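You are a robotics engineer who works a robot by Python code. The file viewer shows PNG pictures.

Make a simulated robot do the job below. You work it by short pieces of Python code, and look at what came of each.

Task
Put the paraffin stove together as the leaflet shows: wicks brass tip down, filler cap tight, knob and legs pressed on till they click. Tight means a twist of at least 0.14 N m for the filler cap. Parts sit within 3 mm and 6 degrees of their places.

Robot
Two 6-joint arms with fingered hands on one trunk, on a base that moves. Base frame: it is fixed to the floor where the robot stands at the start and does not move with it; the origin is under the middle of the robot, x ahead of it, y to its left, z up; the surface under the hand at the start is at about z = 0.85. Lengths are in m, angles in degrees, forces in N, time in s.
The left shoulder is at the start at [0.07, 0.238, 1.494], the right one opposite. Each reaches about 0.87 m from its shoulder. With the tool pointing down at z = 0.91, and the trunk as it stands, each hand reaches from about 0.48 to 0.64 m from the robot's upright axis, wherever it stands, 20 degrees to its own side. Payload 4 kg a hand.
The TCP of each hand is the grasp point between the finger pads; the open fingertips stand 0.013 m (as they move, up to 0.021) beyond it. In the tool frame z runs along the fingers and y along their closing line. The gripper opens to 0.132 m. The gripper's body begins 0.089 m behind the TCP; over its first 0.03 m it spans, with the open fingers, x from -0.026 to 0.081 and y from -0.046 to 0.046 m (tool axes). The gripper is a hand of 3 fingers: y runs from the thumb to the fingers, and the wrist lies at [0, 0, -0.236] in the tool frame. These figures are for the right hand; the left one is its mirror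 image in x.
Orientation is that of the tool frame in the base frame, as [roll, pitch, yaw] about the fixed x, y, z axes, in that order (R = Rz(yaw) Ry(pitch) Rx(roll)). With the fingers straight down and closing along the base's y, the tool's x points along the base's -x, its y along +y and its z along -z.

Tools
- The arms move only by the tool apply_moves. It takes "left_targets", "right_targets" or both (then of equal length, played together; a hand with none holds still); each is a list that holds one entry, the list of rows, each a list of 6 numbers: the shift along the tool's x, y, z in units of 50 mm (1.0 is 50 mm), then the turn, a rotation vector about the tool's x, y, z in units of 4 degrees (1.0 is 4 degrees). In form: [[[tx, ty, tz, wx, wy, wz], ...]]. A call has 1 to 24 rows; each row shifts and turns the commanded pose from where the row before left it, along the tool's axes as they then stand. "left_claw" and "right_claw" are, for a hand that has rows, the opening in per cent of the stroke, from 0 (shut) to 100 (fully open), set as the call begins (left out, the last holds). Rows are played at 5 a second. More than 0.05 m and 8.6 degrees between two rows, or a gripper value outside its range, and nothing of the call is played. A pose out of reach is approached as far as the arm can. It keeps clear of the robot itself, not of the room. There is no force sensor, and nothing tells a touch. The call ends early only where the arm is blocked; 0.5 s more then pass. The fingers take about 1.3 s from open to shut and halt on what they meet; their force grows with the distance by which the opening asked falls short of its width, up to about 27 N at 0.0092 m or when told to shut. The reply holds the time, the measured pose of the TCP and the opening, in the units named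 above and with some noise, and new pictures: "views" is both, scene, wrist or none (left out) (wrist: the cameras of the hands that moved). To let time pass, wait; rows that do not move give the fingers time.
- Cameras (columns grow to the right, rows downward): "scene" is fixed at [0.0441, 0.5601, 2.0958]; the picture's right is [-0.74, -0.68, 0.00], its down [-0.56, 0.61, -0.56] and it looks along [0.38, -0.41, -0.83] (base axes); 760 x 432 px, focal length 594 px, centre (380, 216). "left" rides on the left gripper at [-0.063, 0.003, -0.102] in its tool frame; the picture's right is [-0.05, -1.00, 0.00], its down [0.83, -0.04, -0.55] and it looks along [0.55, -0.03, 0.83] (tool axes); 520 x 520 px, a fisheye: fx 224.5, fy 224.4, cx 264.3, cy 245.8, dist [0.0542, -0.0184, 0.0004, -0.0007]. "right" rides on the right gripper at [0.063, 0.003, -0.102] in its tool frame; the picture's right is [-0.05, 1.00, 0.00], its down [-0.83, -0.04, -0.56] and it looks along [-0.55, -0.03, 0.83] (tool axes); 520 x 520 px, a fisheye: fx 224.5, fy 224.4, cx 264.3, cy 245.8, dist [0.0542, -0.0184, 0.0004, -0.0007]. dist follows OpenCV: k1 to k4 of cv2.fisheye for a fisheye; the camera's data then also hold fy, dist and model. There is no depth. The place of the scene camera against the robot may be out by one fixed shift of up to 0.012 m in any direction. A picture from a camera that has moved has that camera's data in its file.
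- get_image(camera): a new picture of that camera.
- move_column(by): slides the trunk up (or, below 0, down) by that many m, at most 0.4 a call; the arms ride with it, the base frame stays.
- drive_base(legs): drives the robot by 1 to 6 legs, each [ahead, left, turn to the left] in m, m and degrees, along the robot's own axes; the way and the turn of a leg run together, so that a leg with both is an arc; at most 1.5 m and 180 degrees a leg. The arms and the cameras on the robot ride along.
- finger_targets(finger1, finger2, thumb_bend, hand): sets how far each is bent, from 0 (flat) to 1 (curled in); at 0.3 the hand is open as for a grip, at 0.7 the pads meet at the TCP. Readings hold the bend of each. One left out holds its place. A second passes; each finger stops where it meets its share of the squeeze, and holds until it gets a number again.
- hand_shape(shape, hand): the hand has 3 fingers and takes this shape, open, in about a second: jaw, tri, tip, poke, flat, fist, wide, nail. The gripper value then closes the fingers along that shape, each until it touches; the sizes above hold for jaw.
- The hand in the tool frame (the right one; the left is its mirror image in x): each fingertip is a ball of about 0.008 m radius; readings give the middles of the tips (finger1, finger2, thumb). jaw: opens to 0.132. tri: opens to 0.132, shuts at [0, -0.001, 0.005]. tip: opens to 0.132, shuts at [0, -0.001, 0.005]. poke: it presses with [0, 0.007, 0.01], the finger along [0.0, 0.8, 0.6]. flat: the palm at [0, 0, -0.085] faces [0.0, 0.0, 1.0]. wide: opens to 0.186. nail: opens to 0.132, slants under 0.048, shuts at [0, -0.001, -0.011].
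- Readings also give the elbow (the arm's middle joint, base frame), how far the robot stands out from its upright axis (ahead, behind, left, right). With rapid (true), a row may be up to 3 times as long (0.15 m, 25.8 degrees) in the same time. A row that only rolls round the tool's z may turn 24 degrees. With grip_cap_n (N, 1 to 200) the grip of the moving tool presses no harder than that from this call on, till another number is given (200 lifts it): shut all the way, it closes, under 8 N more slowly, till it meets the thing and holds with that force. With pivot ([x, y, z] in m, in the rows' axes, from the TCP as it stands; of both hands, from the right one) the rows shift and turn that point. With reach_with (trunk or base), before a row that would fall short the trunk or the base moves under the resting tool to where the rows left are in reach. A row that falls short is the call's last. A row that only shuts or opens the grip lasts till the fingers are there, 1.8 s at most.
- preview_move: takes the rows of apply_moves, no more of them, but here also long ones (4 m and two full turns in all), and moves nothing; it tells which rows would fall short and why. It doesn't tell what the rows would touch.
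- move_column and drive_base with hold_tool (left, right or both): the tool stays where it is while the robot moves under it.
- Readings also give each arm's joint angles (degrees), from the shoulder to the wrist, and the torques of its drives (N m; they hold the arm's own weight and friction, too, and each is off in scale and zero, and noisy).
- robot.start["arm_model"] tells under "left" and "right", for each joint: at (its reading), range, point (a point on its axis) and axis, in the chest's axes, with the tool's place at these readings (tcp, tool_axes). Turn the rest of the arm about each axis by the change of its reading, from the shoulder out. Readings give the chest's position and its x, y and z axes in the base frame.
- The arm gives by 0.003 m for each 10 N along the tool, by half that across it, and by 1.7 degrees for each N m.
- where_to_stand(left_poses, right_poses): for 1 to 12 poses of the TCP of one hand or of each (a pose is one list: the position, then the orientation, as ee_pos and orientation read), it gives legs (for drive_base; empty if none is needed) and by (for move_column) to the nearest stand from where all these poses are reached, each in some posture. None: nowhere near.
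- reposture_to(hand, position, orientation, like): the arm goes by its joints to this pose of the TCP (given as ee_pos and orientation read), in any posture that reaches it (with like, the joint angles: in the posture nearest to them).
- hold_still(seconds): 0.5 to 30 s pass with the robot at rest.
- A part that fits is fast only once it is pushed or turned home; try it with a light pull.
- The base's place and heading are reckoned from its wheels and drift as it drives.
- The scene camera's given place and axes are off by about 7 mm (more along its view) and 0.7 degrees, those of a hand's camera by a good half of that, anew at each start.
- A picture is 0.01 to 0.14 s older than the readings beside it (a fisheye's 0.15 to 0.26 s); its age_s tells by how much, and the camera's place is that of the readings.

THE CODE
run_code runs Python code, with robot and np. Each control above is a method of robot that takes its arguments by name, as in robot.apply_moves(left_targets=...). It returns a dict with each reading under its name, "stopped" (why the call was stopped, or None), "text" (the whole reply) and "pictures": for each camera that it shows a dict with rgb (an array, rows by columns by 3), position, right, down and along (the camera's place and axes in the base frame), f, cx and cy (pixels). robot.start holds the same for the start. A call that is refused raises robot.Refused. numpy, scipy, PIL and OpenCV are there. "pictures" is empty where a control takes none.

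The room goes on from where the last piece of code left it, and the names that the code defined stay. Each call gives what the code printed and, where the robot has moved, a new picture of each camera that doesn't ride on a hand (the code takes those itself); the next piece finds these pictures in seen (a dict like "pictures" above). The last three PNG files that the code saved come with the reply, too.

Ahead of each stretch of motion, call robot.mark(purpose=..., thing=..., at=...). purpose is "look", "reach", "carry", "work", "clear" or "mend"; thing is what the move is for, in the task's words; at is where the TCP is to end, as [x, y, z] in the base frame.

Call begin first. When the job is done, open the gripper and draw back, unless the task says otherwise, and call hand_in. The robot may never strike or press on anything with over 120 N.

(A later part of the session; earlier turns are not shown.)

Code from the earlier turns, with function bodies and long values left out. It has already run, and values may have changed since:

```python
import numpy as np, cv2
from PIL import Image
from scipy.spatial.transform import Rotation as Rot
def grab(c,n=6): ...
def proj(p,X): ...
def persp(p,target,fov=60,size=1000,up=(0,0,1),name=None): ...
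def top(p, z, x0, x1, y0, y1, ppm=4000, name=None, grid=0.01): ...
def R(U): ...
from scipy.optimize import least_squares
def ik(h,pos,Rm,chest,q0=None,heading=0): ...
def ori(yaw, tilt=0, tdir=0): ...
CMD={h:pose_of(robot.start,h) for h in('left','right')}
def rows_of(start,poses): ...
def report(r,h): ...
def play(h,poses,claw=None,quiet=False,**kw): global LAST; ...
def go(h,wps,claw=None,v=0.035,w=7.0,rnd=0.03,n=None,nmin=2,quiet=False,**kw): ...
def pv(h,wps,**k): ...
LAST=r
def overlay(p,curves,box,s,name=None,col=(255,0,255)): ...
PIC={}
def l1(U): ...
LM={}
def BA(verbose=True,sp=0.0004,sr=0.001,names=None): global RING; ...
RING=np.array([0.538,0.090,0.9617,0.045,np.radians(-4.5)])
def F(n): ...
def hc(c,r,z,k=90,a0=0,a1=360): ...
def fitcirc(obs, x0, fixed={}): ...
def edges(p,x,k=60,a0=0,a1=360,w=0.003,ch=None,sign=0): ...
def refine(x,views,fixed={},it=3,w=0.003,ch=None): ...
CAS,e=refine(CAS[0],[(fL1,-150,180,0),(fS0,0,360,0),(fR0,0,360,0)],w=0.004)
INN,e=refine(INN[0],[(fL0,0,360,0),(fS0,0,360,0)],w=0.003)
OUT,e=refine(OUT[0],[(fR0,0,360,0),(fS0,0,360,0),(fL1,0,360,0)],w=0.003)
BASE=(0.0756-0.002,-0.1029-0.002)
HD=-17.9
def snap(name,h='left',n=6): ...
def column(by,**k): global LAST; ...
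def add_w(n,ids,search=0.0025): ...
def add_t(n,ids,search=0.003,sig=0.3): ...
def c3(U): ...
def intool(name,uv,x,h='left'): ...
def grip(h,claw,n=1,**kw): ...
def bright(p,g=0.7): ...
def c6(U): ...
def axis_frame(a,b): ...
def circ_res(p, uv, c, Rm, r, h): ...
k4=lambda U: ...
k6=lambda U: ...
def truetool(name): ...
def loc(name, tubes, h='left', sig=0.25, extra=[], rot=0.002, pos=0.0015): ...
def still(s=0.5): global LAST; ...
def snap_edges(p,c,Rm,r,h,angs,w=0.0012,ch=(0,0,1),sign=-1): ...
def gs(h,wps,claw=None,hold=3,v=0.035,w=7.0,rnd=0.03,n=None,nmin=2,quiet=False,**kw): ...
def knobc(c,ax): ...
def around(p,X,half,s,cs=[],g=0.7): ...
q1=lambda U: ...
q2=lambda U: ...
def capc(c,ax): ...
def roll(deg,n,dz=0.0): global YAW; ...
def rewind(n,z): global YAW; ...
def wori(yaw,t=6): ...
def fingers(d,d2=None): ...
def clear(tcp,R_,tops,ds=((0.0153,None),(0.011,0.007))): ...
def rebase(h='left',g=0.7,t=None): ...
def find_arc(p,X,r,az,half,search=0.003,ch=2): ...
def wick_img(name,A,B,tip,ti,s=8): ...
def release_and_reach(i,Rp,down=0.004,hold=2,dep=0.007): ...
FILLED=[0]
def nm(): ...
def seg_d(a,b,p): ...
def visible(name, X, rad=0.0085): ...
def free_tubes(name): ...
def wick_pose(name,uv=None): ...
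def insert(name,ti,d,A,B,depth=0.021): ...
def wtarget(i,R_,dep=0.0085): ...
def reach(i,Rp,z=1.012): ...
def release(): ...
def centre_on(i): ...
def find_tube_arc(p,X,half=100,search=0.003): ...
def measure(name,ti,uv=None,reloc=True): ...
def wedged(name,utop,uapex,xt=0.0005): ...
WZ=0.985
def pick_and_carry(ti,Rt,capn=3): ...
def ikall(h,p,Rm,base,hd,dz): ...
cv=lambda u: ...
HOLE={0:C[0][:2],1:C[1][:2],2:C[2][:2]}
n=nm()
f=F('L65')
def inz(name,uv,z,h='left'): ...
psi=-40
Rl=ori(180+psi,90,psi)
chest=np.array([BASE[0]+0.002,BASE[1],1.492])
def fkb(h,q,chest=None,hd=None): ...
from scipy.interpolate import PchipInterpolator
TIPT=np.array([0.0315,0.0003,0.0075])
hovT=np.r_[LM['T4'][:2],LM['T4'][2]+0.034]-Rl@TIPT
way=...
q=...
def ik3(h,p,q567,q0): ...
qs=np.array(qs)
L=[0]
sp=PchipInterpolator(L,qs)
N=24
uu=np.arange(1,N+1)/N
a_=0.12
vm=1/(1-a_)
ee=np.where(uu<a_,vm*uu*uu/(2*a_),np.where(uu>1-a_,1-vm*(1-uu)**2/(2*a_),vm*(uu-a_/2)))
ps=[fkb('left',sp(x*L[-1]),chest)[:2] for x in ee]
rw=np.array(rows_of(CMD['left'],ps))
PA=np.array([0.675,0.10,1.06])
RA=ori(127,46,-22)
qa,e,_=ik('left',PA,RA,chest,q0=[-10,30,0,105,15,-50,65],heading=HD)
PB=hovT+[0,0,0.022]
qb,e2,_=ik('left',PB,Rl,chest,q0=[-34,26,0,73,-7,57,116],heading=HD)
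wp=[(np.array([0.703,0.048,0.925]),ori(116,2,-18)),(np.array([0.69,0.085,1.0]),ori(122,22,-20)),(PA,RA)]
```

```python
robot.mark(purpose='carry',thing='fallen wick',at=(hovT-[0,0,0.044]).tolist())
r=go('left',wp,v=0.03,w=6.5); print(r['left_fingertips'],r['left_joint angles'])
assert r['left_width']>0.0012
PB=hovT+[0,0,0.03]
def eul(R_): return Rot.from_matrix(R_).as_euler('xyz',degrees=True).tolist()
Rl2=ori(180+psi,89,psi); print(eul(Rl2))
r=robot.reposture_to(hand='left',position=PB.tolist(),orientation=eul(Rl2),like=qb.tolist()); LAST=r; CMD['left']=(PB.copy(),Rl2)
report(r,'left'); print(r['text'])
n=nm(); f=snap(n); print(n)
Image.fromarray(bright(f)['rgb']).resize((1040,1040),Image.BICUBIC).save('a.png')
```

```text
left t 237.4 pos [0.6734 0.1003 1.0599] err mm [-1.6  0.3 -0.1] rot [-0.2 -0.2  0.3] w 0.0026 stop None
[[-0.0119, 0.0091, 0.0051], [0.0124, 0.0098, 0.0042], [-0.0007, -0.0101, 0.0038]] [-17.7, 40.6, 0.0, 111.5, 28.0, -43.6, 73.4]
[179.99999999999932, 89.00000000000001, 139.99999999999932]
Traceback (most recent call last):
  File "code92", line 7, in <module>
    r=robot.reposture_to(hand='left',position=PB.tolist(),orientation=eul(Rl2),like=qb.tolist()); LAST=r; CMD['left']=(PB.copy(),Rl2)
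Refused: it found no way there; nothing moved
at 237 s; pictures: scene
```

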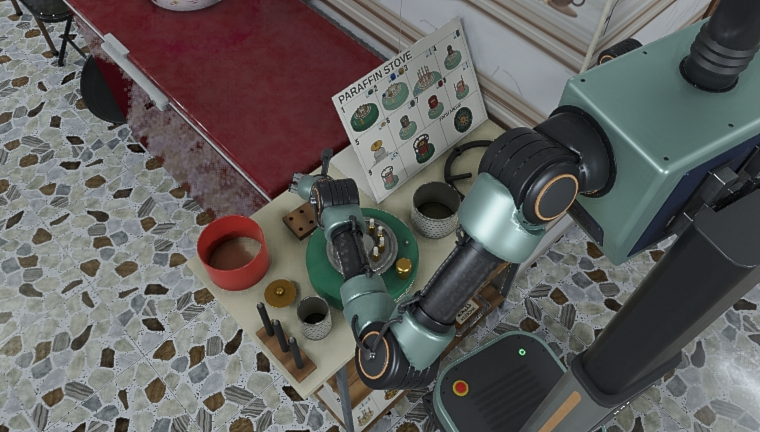

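```python
f=grab('left',3); Image.fromarray(bright(f)['rgb']).resize((1040,1040),Image.BICUBIC).save('a.png')
for P_,R_ in [(PB,Rl2),(hovT,Rl2),(hovT-[0,0,0.044],Rl2),(PB+[0.03,0,0.04],ori(140,75,-40))]:
    rw=rows_of(CMD['left'],[(P_,R_)]); print(robot.preview_move(left_targets=[rw])['text']); print(robot.where_to_stand(left_poses=[P_.tolist()+eul(R_)])['text']); print(ikall('left',P_,R_,BASE,HD,0)); print()
print(LAST['text'])
```

```text
left hand would fall short: row 1 (row 1: the arm can't take that pose from this posture; short by 0.105 m and 31.0 degrees; another posture of the arm reaches the last pose; with reach_with the robot looks for a place from which the rows are in reach)
left fingertips at the last pose, as now bent (base frame): [[0.506, 0.122, 1.069], [0.507, 0.123, 1.045], [0.493, 0.109, 1.057]]
legs: []
by: 0.0
[(array([-47.0777,  36.2714,   0.    ,  94.3508,   7.2581,  45.4933, 108.9762]), array([0.1122, 0.3324, 1.2966]))]

left hand would fall short: row 1 (row 1: the arm can't take that pose from this posture; short by 0.104 m and 30.0 degrees; another posture of the arm reaches the last pose; with reach_with the robot looks for a place from which the rows are in reach)
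left fingertips at the last pose, as now bent (base frame): [[0.507, 0.122, 1.039], [0.507, 0.123, 1.015], [0.493, 0.109, 1.027]]
legs: []
by: 0.0
[(array([-42.1849,  31.5825,   0.    ,  86.6784,  -0.1759,  48.9217, 113.0515]), array([0.1128, 0.3093, 1.2721]))]

left hand would fall short: row 1 (row 1: the arm can't take that pose from this posture; short by 0.116 m and 31.0 degrees; another posture of the arm reaches the last pose; with reach_with the robot looks for a place from which the rows are in reach)
left fingertips at the last pose, as now bent (base frame): [[0.507, 0.122, 0.995], [0.507, 0.123, 0.971], [0.493, 0.109, 0.983]]
legs: []
by: -0.1
[(array([-34.7588,  26.2181,   0.    ,  73.8639,  -7.7736,  55.3854, 115.8242]), array([0.1256, 0.2776, 1.2412]))]

left hand would fall short: row 1 (row 1: joint 6 at its end (1 is at the shoulder); short by 0.072 m and 19.0 degrees; another posture of the arm reaches the last pose; with reach_with the robot looks for a place from which the rows are in reach)
left fingertips at the last pose, as now bent (base frame): [[0.538, 0.121, 1.108], [0.534, 0.125, 1.084], [0.523, 0.109, 1.096]]
legs: []
by: 0.0
[(array([-60.1277,  63.7424,   0.    , 113.4576,  54.9083,  30.7199,  78.688 ]), array([0.1998, 0.4068, 1.3982])), (array([ -60.1088,   63.6842,    0.    ,  113.4477, -125.1683,  -30.6951, -101.2731]), array([0.1996, 0.4067, 1.398 ]))]

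clock: 237.4
left_ee_pos: [0.6734, 0.1003, 1.0599]
left_orientation: [151.8, 38.4, 117.4]
left_width: 0.0026
left_shape: tip
left_bend: [0.69, 0.69, 0.69]
left_fingertips: [[-0.0119, 0.0091, 0.0051], [0.0124, 0.0098, 0.0042], [-0.0007, -0.0101, 0.0038]]
left_joint angles: [-17.7, 40.6, 0.0, 111.5, 28.0, -43.6, 73.4]
left_joint torques: [5.16, 8.07, 0.38, 5.18, -0.2, 0.56, 0.05]
left_elbow: [0.2392, 0.3132, 1.2542]
right_ee_pos: [0.3169, -0.4549, 1.0204]
right_orientation: [179.9, 0.2, 162.0]
right_width: 0.1319
right_shape: jaw
right_bend: [0.3, 0.3, 0.3]
right_fingertips: [[0.0119, 0.0737, 0.0048], [-0.0119, 0.0735, 0.0053], [0.0006, -0.075, 0.0042]]
right_joint angles: [-12.5, 7.5, 0.0, 122.6, 7.8, -109.7, -85.7]
right_joint torques: [5.41, -0.26, 1.53, 8.54, -0.18, 0.02, 0.25]
right_elbow: [0.0208, -0.3792, 1.1753]
left joints allow a turn about the tool's z of: [240.0, -100.0]
trunk travel left (down, up): [-0.94, 0.0]
robot x, y, heading: [0.0756, -0.1028, -17.9]
stands out: [0.532, 0.266, 0.522, 0.346]
chest position: [0.078, -0.1022, 1.4944]
chest axes: [[0.9512, -0.3086, -0.0011], [0.3086, 0.9512, -0.0006], [0.0012, 0.0002, 1.0]]
at 237 s; pictures: scene, a.png
```

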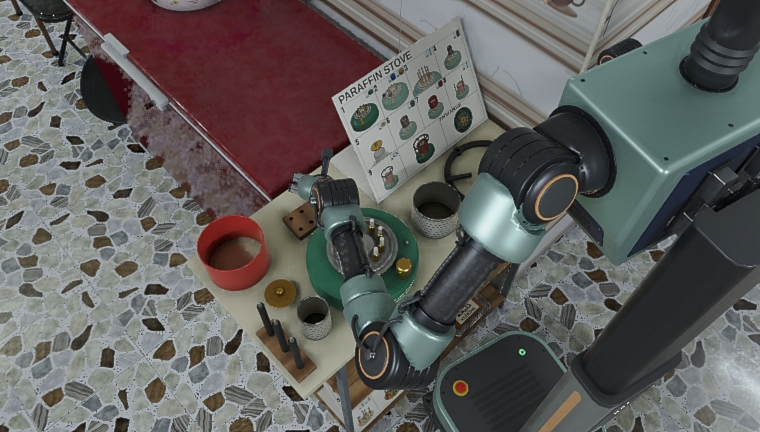

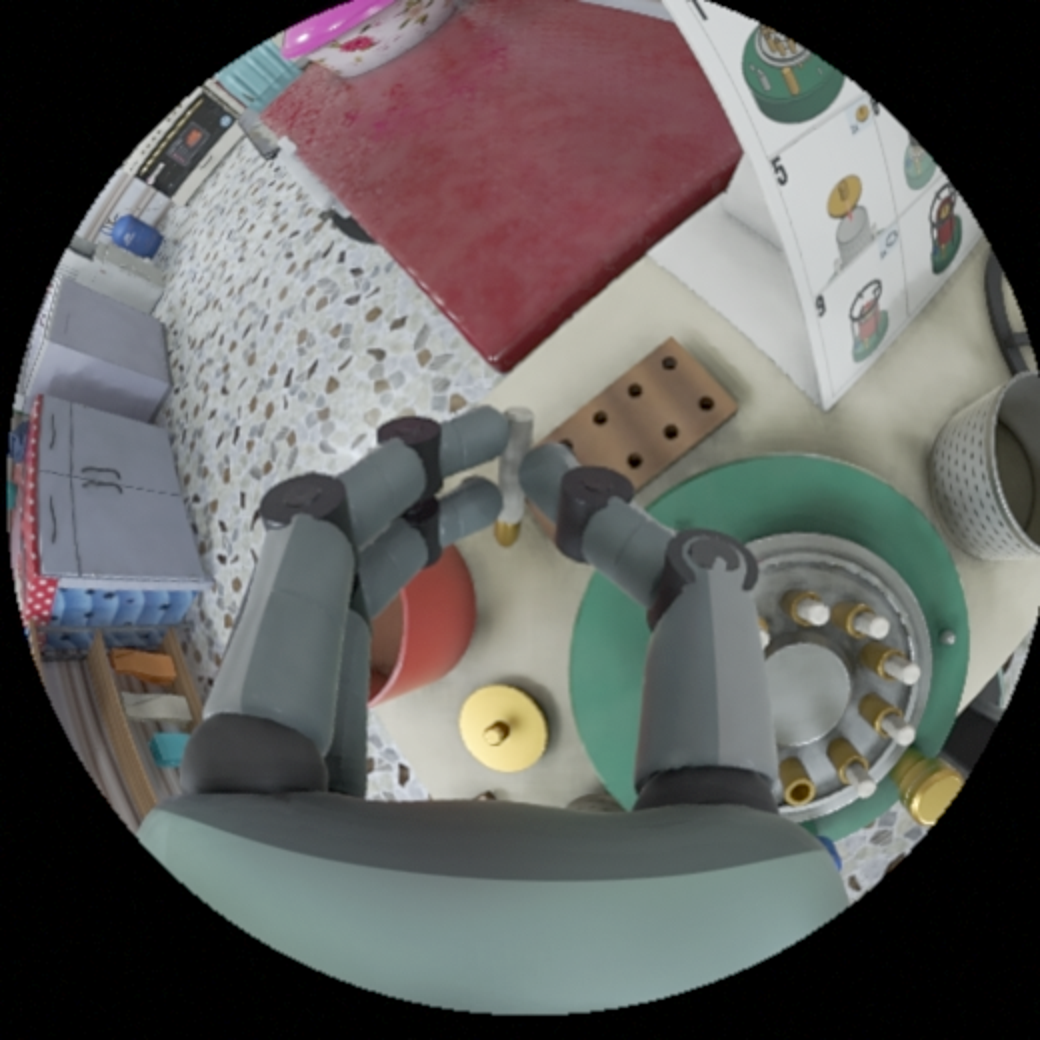

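```python
cands=[(hovT+[0.01,0,0.055],ori(140,90,-40)),(hovT+[0.03,0,0.075],ori(140,92,-40)),(np.array([0.56,0.10,1.13]),ori(142,96,-38))]
for P_,R_ in cands:
    q,e,_=ik('left',P_,R_,chest,q0=[-44,30,0,90,0,45,112],heading=HD); print(P_,q.round(),round(e,2),eul(R_))
    qa=np.array(LAST['left_joint angles']); print('min tip z',min((lambda x:(x[0]+x[1]@TIPT)[2])(fkb('left',qa+(q-qa)*s,chest)) for s in np.linspace(0,1,21)))
```

```text
solution.py:74: UserWarning: Gimbal lock detected. Setting third angle to zero since it is not possible to uniquely determine all angles.
[0.5069 0.1185 1.0828] [-49.  41.   0.  99.  15.  44. 105.] 0.0 [39.99999999999999, 90.0, 0.0]
min tip z 1.019942330351025
[0.5269 0.1185 1.1028] [-48.  44.   0. 100.  18.  43. 104.] 0.0 [4.4527765540489233e-13, 88.0, -39.999999999999545]
min tip z 1.0276268399246755
[0.56 0.1  1.13] [-43.  42.   0. 102.  20.  40. 103.] 0.0 [9.859719512536902e-14, 84.00000000000001, -37.9999999999999]
min tip z 1.0350128668136933
at 237 s; pictures: none, as the robot has not moved
```

```python
done=False
for P_,e_ in [(cands[0][0],[180,89,140]),(cands[1][0],[180,89,140]),(cands[2][0],[0,84,-38])]:
    R_=Rot.from_euler('xyz',e_,degrees=True).as_matrix(); q,e,_=ik('left',P_,R_,chest,q0=[-44,30,0,90,0,45,112],heading=HD)
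    try:
        r=robot.reposture_to(hand='left',position=P_.tolist(),orientation=e_,like=q.tolist()); LAST=r; CMD['left']=(P_.copy(),R_); done=True; break
    except robot.Refused as ex: print(P_,ex)
if done:
    report(r,'left'); print(r['text'])
    n=nm(); f=snap(n); print(n)
    Image.fromarray(bright(f)['rgb']).resize((1040,1040),Image.BICUBIC).save('a.png')
```

```text
[0.5069 0.1185 1.0828] it found no way there; nothing moved
left t 240.9 pos [0.5271 0.1182 1.103 ] err mm [ 0.2 -0.3  0.2] rot [-0.2 -0.1 -0.2] w 0.0025 stop None
clock: 240.9
left_ee_pos: [0.5271, 0.1182, 1.103]
left_orientation: [-172.8, 89.2, 147.0]
left_width: 0.0025
left_shape: tip
left_bend: [0.7, 0.69, 0.69]
left_fingertips: [[-0.0119, 0.0091, 0.0051], [0.0124, 0.0098, 0.0042], [-0.0007, -0.0101, 0.0038]]
left_joint angles: [-50.5, 46.4, 0.0, 103.3, 22.6, 40.5, 101.2]
left_joint torques: [-0.88, 5.33, 0.14, 3.84, 0.04, 0.84, 0.04]
left_elbow: [0.1438, 0.3702, 1.3301]
right_ee_pos: [0.3165, -0.4551, 1.0201]
right_orientation: [179.9, 0.2, 162.0]
right_width: 0.1319
right_shape: jaw
right_bend: [0.3, 0.3, 0.3]
right_fingertips: [[0.0119, 0.0737, 0.0048], [-0.0119, 0.0735, 0.0053], [0.0006, -0.075, 0.0042]]
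right_joint angles: [-12.5, 7.5, 0.0, 122.6, 7.8, -109.7, -85.7]
right_joint torques: [5.44, 0.22, 1.53, 8.45, -0.13, 0.0, 0.28]
right_elbow: [0.0208, -0.3792, 1.1753]
trunk travel left (down, up): [-0.94, 0.0]
robot x, y, heading: [0.0756, -0.1028, -17.9]
stands out: [0.38, 0.267, 0.543, 0.345]
chest position: [0.0771, -0.1037, 1.4943]
chest axes: [[0.9512, -0.3086, -0.0006], [0.3086, 0.9512, -0.0007], [0.0008, 0.0005, 1.0]]
L66 tool by cam [0.5275 0.1188 1.1045] err mm [0.6 0.3 1.7] rot [-0.07  0.   -0.13]
L66
at 241 s; pictures: scene, a.png
```

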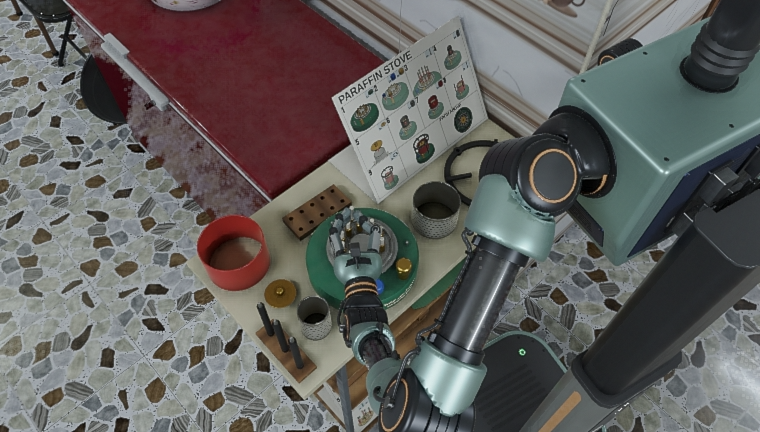

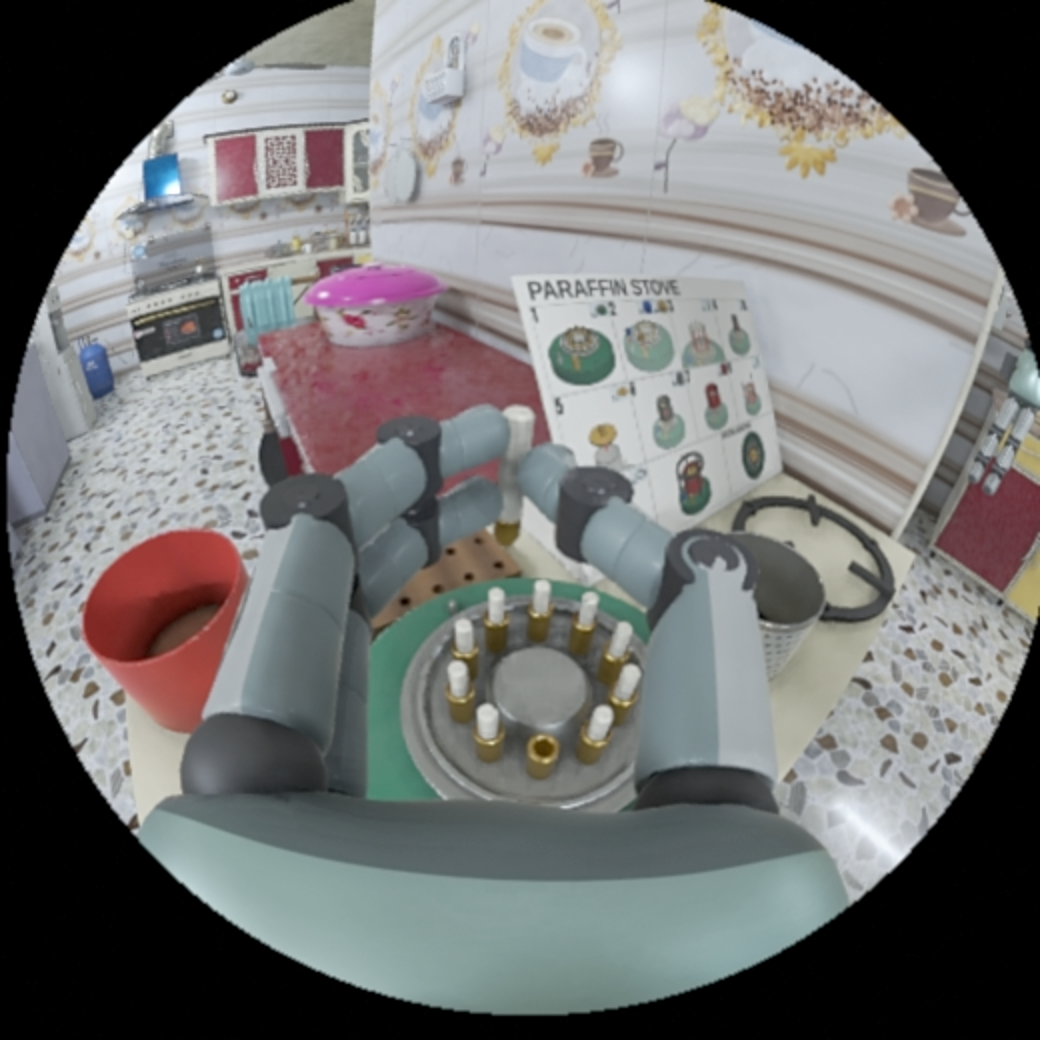

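```python
f=F('L64'); ex=[]
for i,a0,a1 in ((0,100,400),(2,0,360),(5,0,360)):
    x,e=refine(np.r_[HOLE[i],0.0054,0.870],[(f,a0,a1,1)],fixed={3:0.870},w=0.0018); print(i,x,e,np.round((x[:2]-HOLE[i])*1000,1)); ex.append((np.r_[HOLE[i],0.870],proj(f,np.r_[x[:2],0.870])))
loc('L64',[],extra=ex); t,R_=truetool('L64'); print(t, 'wick z in tool',t[2]-0.8745)
ims=[]
for k in ('L64','L65','L66'):
    p=bright(F(k)); t,R_=truetool(k)
    ims.append(overlay(p,[t+R_@np.array([x,0,0.010]) for x in (-0.016,0.0,0.022,0.033)],(232,192,282,282),9))
Image.fromarray(np.hstack(ims)).save('a.png')
```

```text
0 [ 0.69   -0.0029  0.0055  0.87  ] 0.07 [-0.3  1.1]
2 [0.6978 0.0608 0.0054 0.87  ] 0.08 [-0.3  1.4]
5 [ 0.7298 -0.0077  0.0055  0.87  ] 0.2 [-0.  1.]
L64 pose fix mm [ 0.  -0.8 -0.7] deg [-0.01 -0.01 -0.02] res px [0.07 0.08 0.08]
[0.7171 0.0128 0.8849] wick z in tool 0.010375160364484048
at 241 s; pictures: a.png
```

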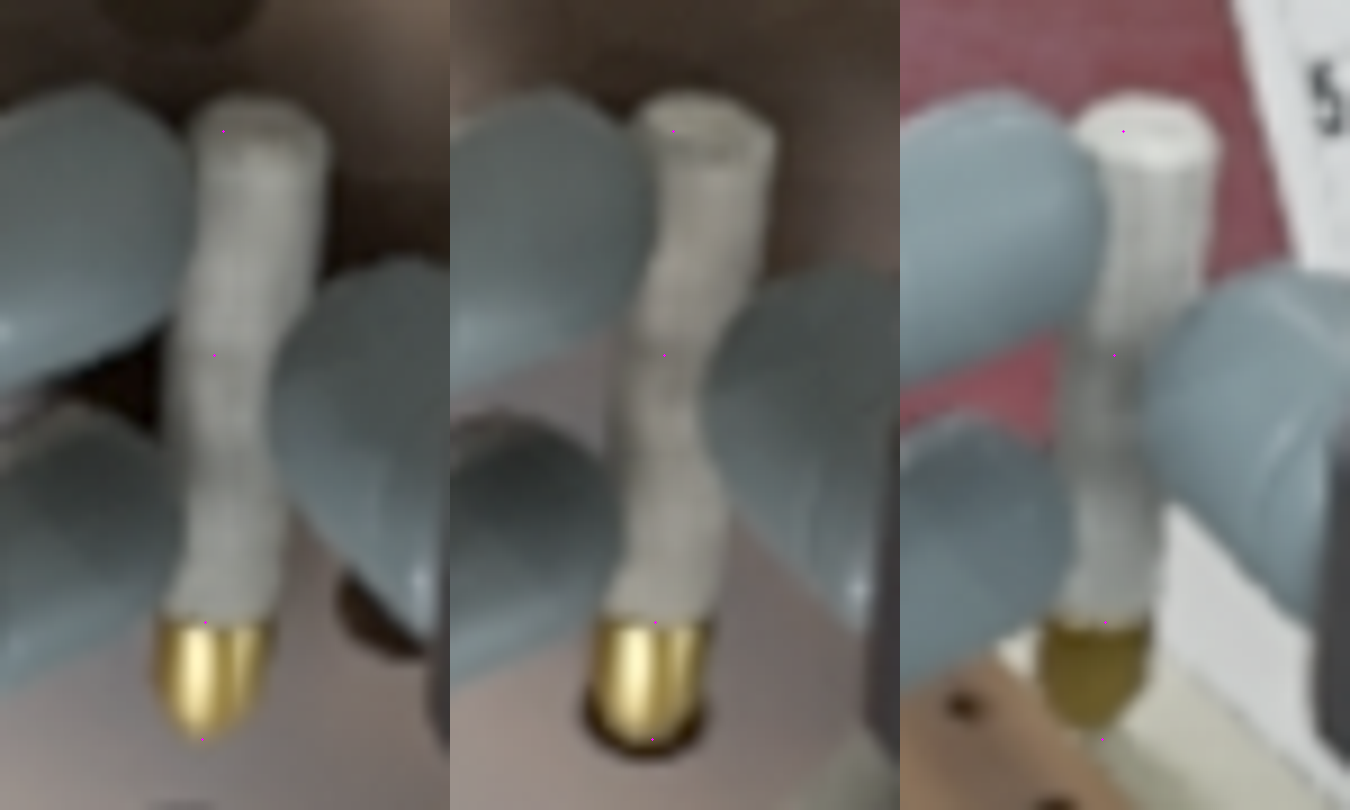

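```python
TIPT=np.array([0.0325,0.0009,0.011]); Rl=ori(140,88,-40)
f=loc('L66',[4]) if False else F('L66')
hv=LM['T4']+[0,0,0.008]-Rl@TIPT; print(hv)
pv('left',[(hv+[0,0,0.04],Rl),(hv-[0,0,0.02],Rl)])
rebase(g=0.7,t=truetool('L66')[0])
r=gs('left',[(hv+[0,0,0.04],Rl),(hv,Rl)],v=0.022,rnd=0.02); print(r['left_joint angles'],r['left_fingertips'])
n=nm(); f=snap(n); print(n); t,R_=truetool(n)
cs=[hc(LM['T%d'%i],0.007,RING[2],24) for i in range(10)]+[t+R_@TIPT]
Image.fromarray(overlay(bright(f),cs,(190,170,330,320),7)).save('a.png')
```

```text
[0.4947 0.1195 1.0032]
every row is in reach
left fingertips at the last pose, as now bent (base frame): [[0.505, 0.123, 0.995], [0.505, 0.124, 0.971], [0.491, 0.109, 0.983]]
left t 243.0 pos [0.4955 0.119  1.0014] err mm [ 0.8 -0.5 -1.8] rot [-0.   0.   0.1] w 0.0026 stop None
[-39.2, 28.6, 0.0, 81.3, -4.5, 50.9, 114.5] [[-0.0119, 0.0091, 0.0051], [0.0124, 0.0098, 0.0042], [-0.0007, -0.0101, 0.0038]]
L67 tool by cam [0.4948 0.1178 1.0028] err mm [ 0.1 -1.7 -0.4] rot [-0.01  0.04 -0.05]
L67
at 243 s; pictures: scene, a.png
```

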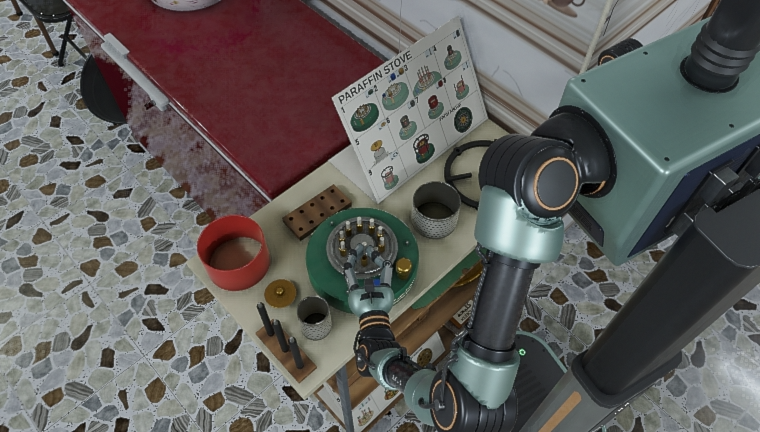

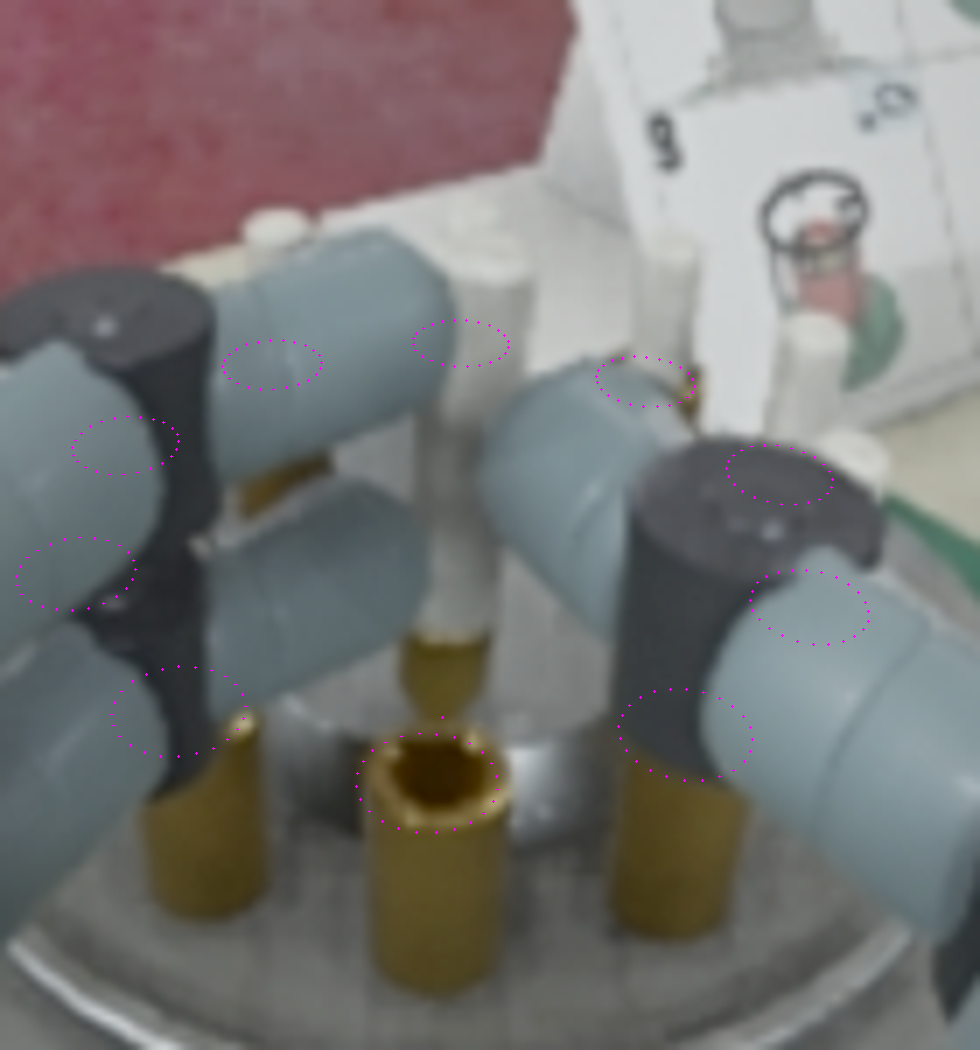

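```python
uvT=(np.array([438,776.])+0.5)/7-0.5+[190,170]
loc('L67',[],extra=[(LM['T4'],uvT)]); t,R_=truetool('L67')
tip=t+R_@TIPT; d=LM['T4']-tip; print('to go',np.round(d*1000,1),'in tool',np.round(R_.T@d*1000,1))
rebase(g=0.8,t=t); p0=CMD['left'][0].copy()
r=gs('left',[(p0+[d[0],d[1],d[2]+0.003],Rl),(p0+d+[0,0,-0.005],Rl)],v=0.005,rnd=0.002,hold=2); print(r['left_fingertips'])
n=nm(); f=snap(n); print(n); t,R_=truetool(n)
cs=[hc(LM['T4'],0.007,RING[2],24),t+R_@TIPT]
Image.fromarray(np.hstack([overlay(bright(F('L67')),cs[:1],(225,195,285,300),9),overlay(bright(f),cs,(225,195,285,300),9)])).save('a.png')
```

```text
L67 pose fix mm [ 0.3  1.1 -0.3] deg [ 0.01 -0.    0.01] res px [0.02]
to go [-0.4  0.6 -7.3] in tool [ 7.3  0.2 -0.4]
left t 244.3 pos [0.4952 0.1193 0.9899] err mm [ 0.6 -0.4 -0.4] rot [-0.   0.   0.1] w 0.0031 stop None
[[-0.0119, 0.0091, 0.0051], [0.0124, 0.0098, 0.0042], [-0.0002, -0.0088, 0.0042]]
L68 tool by cam [0.4941 0.119  0.9904] err mm [-0.6 -0.6  0. ] rot [0.06 0.02 0.04]
L68
at 244 s; pictures: scene, a.png
```

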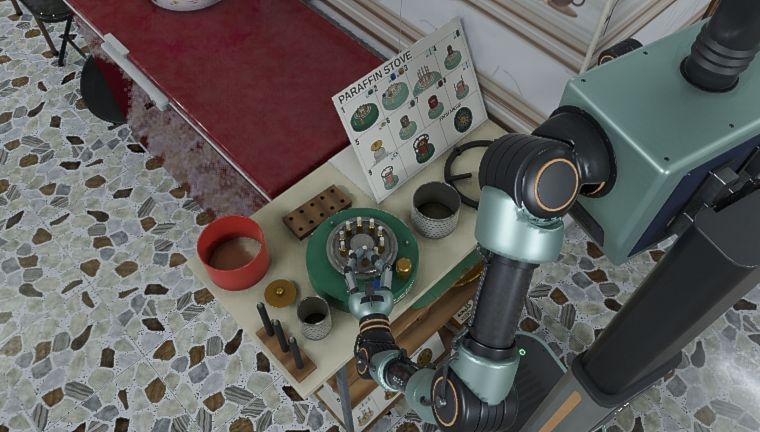

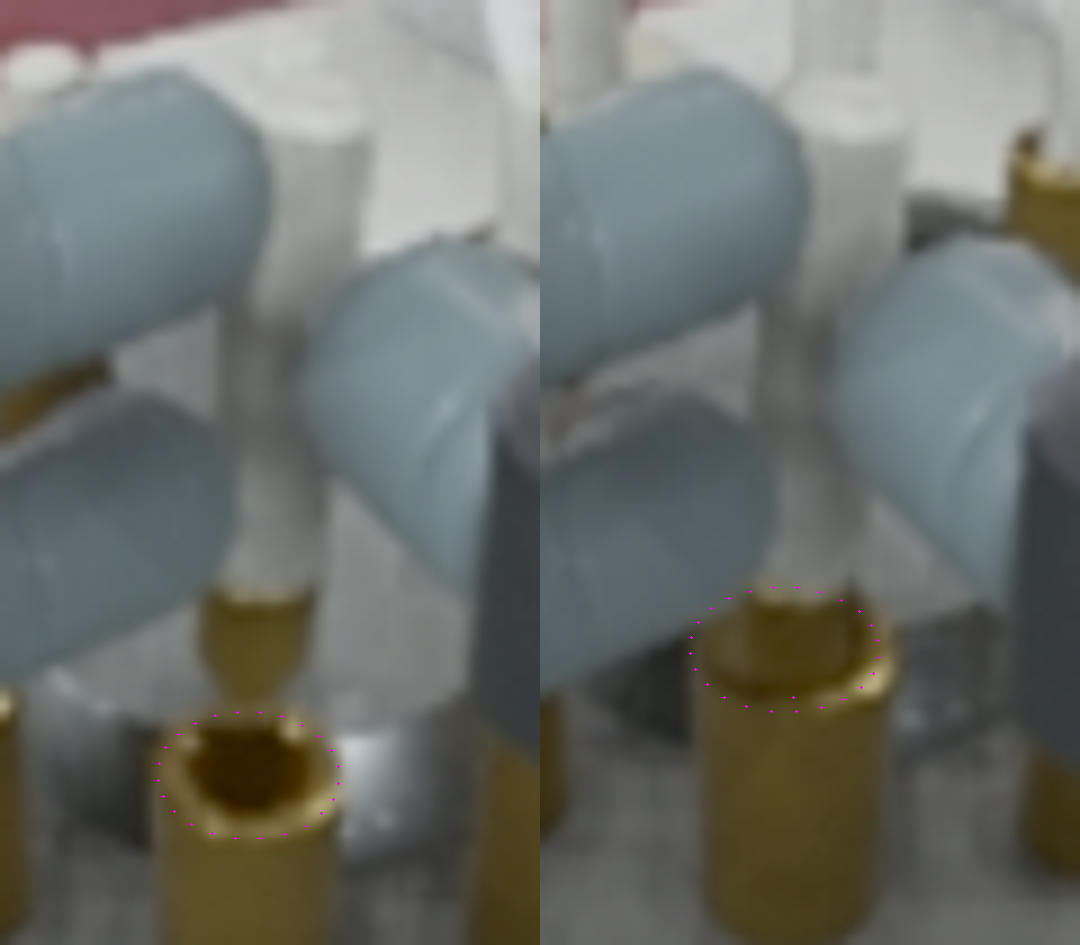

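```python
p0=CMD['left'][0].copy()
r=play('left',[(p0+[0,0,-z],Rl) for z in (0.0035,0.007,0.007)]); print(r['left_fingertips'])
f=grab('left',3); im1=overlay(bright(f),[],(215,195,295,300),8)
robot.mark(purpose='clear',thing='fallen wick',at=(CMD['left'][0]+[-0.02,0.017,0.05]).tolist())
r=play('left',[CMD['left']]*3,claw=10.5); print(r['left_fingertips'])
n=nm(); f=snap(n); print(n)
Image.fromarray(np.hstack([im1,overlay(bright(f),[hc(LM['T4'],0.0045,WZ,16)],(215,195,295,300),8)])).save('a.png')
```

```text
left t 245.0 pos [0.494  0.1198 0.9832] err mm [-0.6  0.1 -0.1] rot [-0.   0.   0.1] w 0.0032 stop None
[[-0.0119, 0.0091, 0.0051], [0.0124, 0.0098, 0.0042], [-0.0003, -0.0094, 0.0044]]
left t 246.4 pos [0.4941 0.1198 0.9835] err mm [-0.5  0.1  0.2] rot [-0.  0.  0.] w 0.0137 stop None
[[-0.0124, 0.015, 0.0056], [0.0119, 0.0149, 0.0048], [-0.0002, -0.0161, 0.0038]]
L69 tool by cam [0.4938 0.1204 0.9839] err mm [-0.8  0.7  0.6] rot [-0.03  0.05  0.11]
L69
at 246 s; pictures: scene, a.png
```

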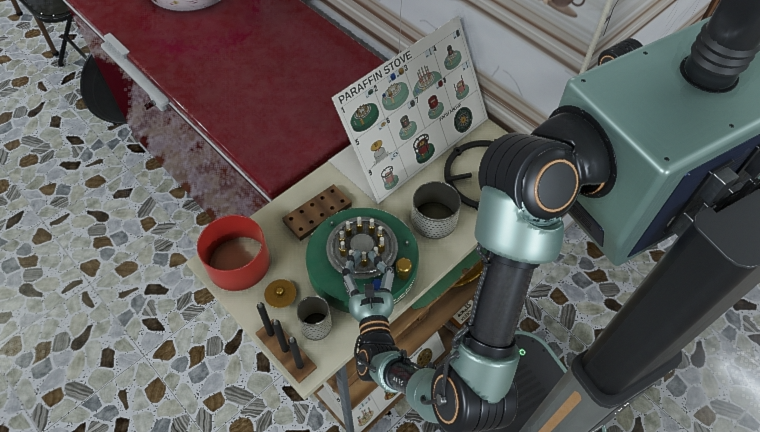

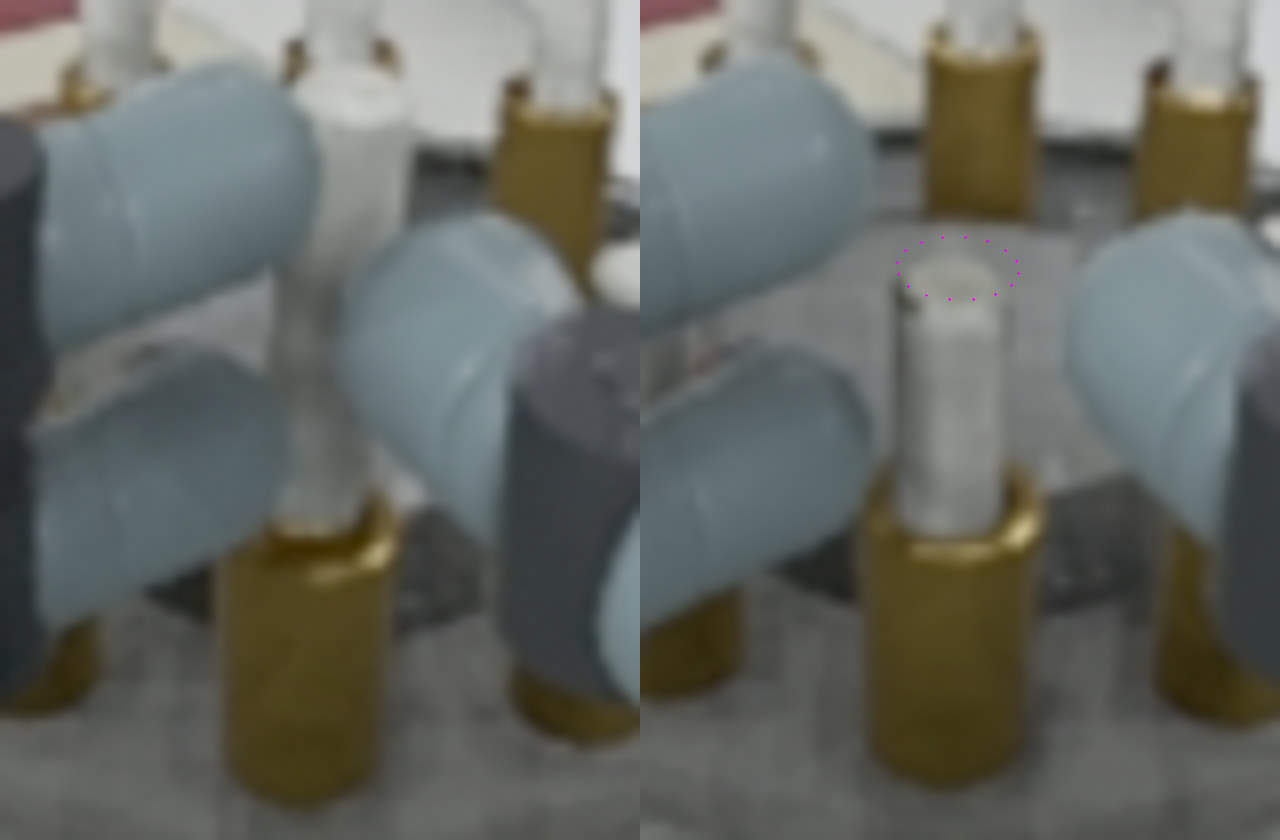

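```python
FILLED.append(4)
print([(k,PIC[k][2],np.round(F(k)['position'],3).tolist(),np.round(F(k)['along'],2).tolist()) for k in PIC if PIC[k][1]!='scene'])
im=top(bright(F('L61'),0.9),0.0,-1.2,0.6,-0.9,1.2,450,grid=0.2); im2=top(bright(F('L40'),0.9),0.0,-1.2,0.6,-0.9,1.2,450,grid=0.2)
Image.fromarray(np.hstack([im,im2])).save('a.png')
```

```text
[('L0', 0, [0.522, 0.335, 1.183], [-0.56, -0.03, -0.83]), ('R0', 0, [0.542, -0.131, 1.175], [0.56, -0.03, -0.83]), ('L1', 1, [0.677, 0.052, 1.182], [-0.54, 0.15, -0.83]), ('L2', 1, [0.84, 0.096, 1.146], [-0.42, 0.18, -0.89]), ('L3', 1, [0.841, 0.097, 1.028], [-0.42, 0.18, -0.89]), ('L4', 1, [0.838, 0.093, 0.979], [-0.42, 0.18, -0.89]), ('L5', 1, [0.839, 0.093, 0.978], [-0.42, 0.18, -0.89]), ('L6', 1, [0.488, 0.107, 1.124], [-0.42, 0.18, -0.89]), ('L7', 1, [0.494, 0.105, 1.07], [-0.45, 0.2, -0.87]), ('L8', 1, [0.494, 0.106, 1.053], [-0.45, 0.2, -0.87]), ('L9', 1, [0.493, 0.106, 1.052], [-0.45, 0.21, -0.87]), ('L10', 1, [0.494, 0.107, 1.056], [-0.45, 0.2, -0.87]), ('L11', 1, [0.492, 0.102, 1.05], [-0.44, 0.23, -0.87]), ('L12', 1, [0.494, 0.104, 1.052], [-0.46, 0.22, -0.86]), ('L13', 1, [0.494, 0.105, 1.057], [-0.45, 0.22, -0.86]), ('L14', 1, [0.494, 0.104, 1.052], [-0.46, 0.22, -0.86]), ('L15', 1, [0.768, 0.111, 1.125], [-0.07, 0.55, -0.83]), ('L16', 1, [0.769, 0.111, 0.976], [-0.07, 0.55, -0.83]), ('L17', 1, [0.769, 0.111, 0.976], [-0.07, 0.55, -0.83]), ('L18', 1, [0.479, 0.11, 1.078], [-0.35, -0.42, -0.83]), ('L19', 1, [0.473, 0.105, 1.069], [-0.35, -0.41, -0.85]), ('L20', 1, [0.478, 0.111, 1.059], [-0.35, -0.43, -0.83]), ('L21', 1, [0.385, 0.018, 1.056], [0.36, 0.42, -0.83]), ('L22', 1, [0.442, 0.131, 1.056], [-0.04, -0.55, -0.83]), ('L23', 1, [0.494, 0.089, 1.056], [-0.5, -0.24, -0.83]), ('L24', 1, [0.377, 0.026, 1.055], [0.42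, 0.36, -0.83]), ('L25', 1, [0.442, 0.131, 1.054], [-0.03, -0.56, -0.83]), ('L26', 1, [0.496, 0.089, 1.057], [-0.5, -0.24, -0.83]), ('L27', 1, [0.445, 0.13, 1.054], [-0.07, -0.54, -0.84]), ('L28', 1, [0.445, 0.131, 1.054], [-0.07, -0.55, -0.83]), ('L29', 1, [0.481, 0.107, 1.055], [-0.4, -0.39, -0.83]), ('L30', 1, [0.404, 0.006, 1.052], [0.18, 0.53, -0.83]), ('L31', 1, [0.747, 0.099, 1.032], [-0.42, 0.19, -0.89]), ('L32', 1, [0.747, 0.099, 1.01], [-0.42, 0.19, -0.89]), ('L33', 1, [0.623, 0.06, 1.132], [-0.42, 0.19, -0.89]), ('L34', 1, [0.623, 0.059, 1.103], [-0.42, 0.19, -0.89]), ('L35', 1, [0.787, 0.093, 1.01], [-0.42, 0.19, -0.89]), ('L36', 1, [0.617, 0.084, 1.133], [-0.42, 0.19, -0.89]), ('L37', 1, [0.619, 0.084, 1.099], [-0.42, 0.2, -0.89]), ('L38', 1, [0.599, 0.107, 1.13], [-0.44, 0.15, -0.89]), ('L39', 1, [0.598, 0.106, 1.099], [-0.44, 0.15, -0.89]), ('L40', 1, [0.572, 0.117, 1.131], [-0.46, 0.07, -0.89]), ('L41', 1, [0.578, 0.107, 1.099], [-0.46, 0.13, -0.88]), ('L42', 1, [0.742, 0.034, 1.009], [-0.42, 0.2, -0.89]), ('L43', 1, [0.55, 0.126, 1.133], [-0.44, -0.15, -0.89]), ('L44', 1, [0.78, 0.028, 1.005], [-0.42, 0.2, -0.89]), ('L45', 1, [0.616, 0.079, 1.129], [-0.38, -0.27, -0.89]), ('L46', 1, [0.621, 0.078, 1.102], [-0.4, -0.25, -0.88]), ('L47', 1, [0.737, 0.003, 1.008], [-0.42, 0.19, -0.89]), ('L48', 1, [0.596, 0.05, 1.132], [-0.44, -0.14, -0.89]), ('L49', 1, [0.599, 0.053, 1.1], [-0.44, -0.14, -0.89]), ('L50', 1, [0.777, -0.003, 1.008], [-0.42, 0.19, -0.89]), ('L51', 1, [0.569, 0.031, 1.132], [-0.46, 0.07, -0.88]), ('L52', 1, [0.583, 0.024, 1.115], [-0.55, 0.04, -0.83]), ('L53', 1, [0.585, 0.023, 1.095], [-0.55, 0.05, -0.83]), ('L54', 1, [0.585, 0.029, 1.093], [-0.55, 0.04, -0.83]), ('L55', 1, [0.739, -0.013, 1.006], [-0.46, 0.03, -0.89]), ('L56', 1, [0.544, 0.041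, 1.132], [-0.44, 0.13, -0.89]), ('L57', 1, [0.546, 0.042, 1.099], [-0.44, 0.13, -0.89]), ('L58', 1, [0.778, -0.015, 1.007], [-0.46, 0.0, -0.89]), ('L59', 1, [0.534, 0.063, 1.129], [-0.42, 0.2, -0.89]), ('L60', 1, [0.536, 0.062, 1.101], [-0.42, 0.2, -0.89]), ('L61', 1, [0.536, 0.062, 1.101], [-0.42, 0.2, -0.89]), ('L62', 1, [0.739, -0.03, 1.015], [-0.29, 0.47, -0.83]), ('L63', 1, [0.74, -0.049, 0.989], [-0.24, 0.5, -0.83]), ('L64', 1, [0.741, -0.048, 0.99], [-0.24, 0.49, -0.84]), ('L65', 1, [0.739, -0.043, 1.002], [-0.24, 0.49, -0.83]), ('L66', 1, [0.447, 0.184, 1.172], [0.61, -0.55, -0.57]), ('L67', 1, [0.415, 0.183, 1.072], [0.61, -0.54, -0.58]), ('L68', 1, [0.414, 0.183, 1.06], [0.61, -0.54, -0.58]), ('L69', 1, [0.414, 0.184, 1.054], [0.61, -0.54, -0.58])]
at 246 s; pictures: a.png
```

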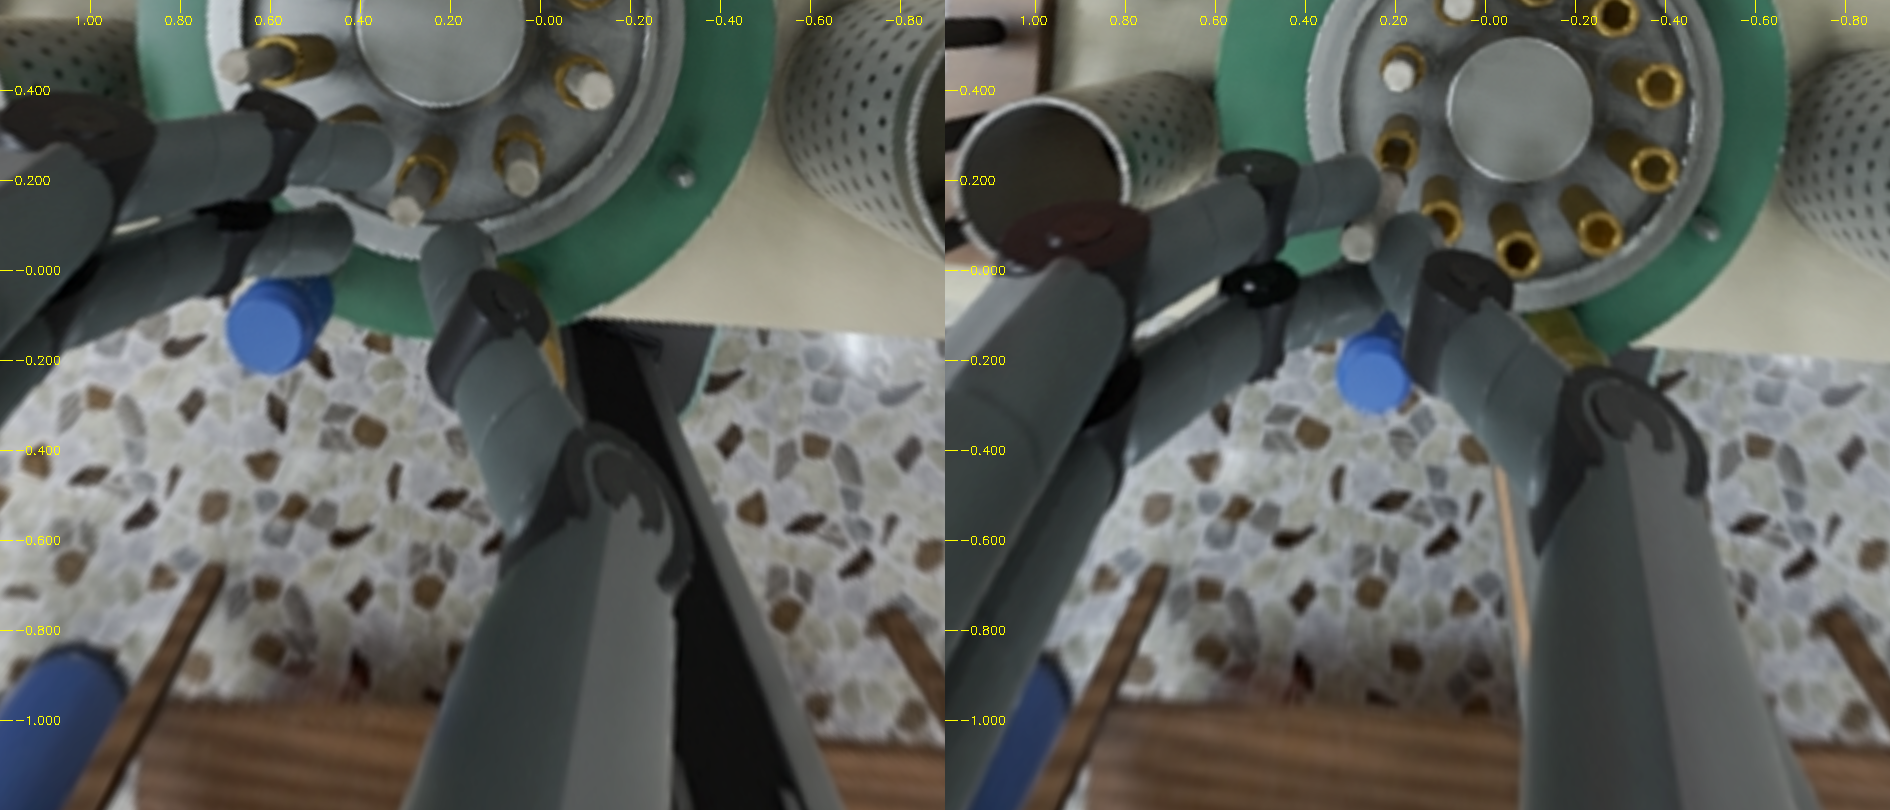

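```python
a=persp(bright(F('L0')),[0.52,0.31,0.92],55,800,up=(1,0,0)); b=persp(bright(F('L40')),[0.52,0.31,0.95],55,800); c=persp(bright(F('L61')),[0.52,0.31,0.95],55,800); d_=persp(bright(F('L1')),[0.52,0.31,0.95],42,800)
Image.fromarray(np.vstack([np.hstack([a['rgb'],b['rgb']]),np.hstack([c['rgb'],d_['rgb']])])).save('a.png')
PV=dict(a=a,b=b,c=c,d=d_)
print(INN,OUT,CAS)
```

```text
[0.5059 0.2676 0.0321 0.9387] [ 0.4952 -0.1258  0.0537  0.9355] [0.7571 0.2807 0.0708 0.9444]
at 246 s; pictures: a.png
```

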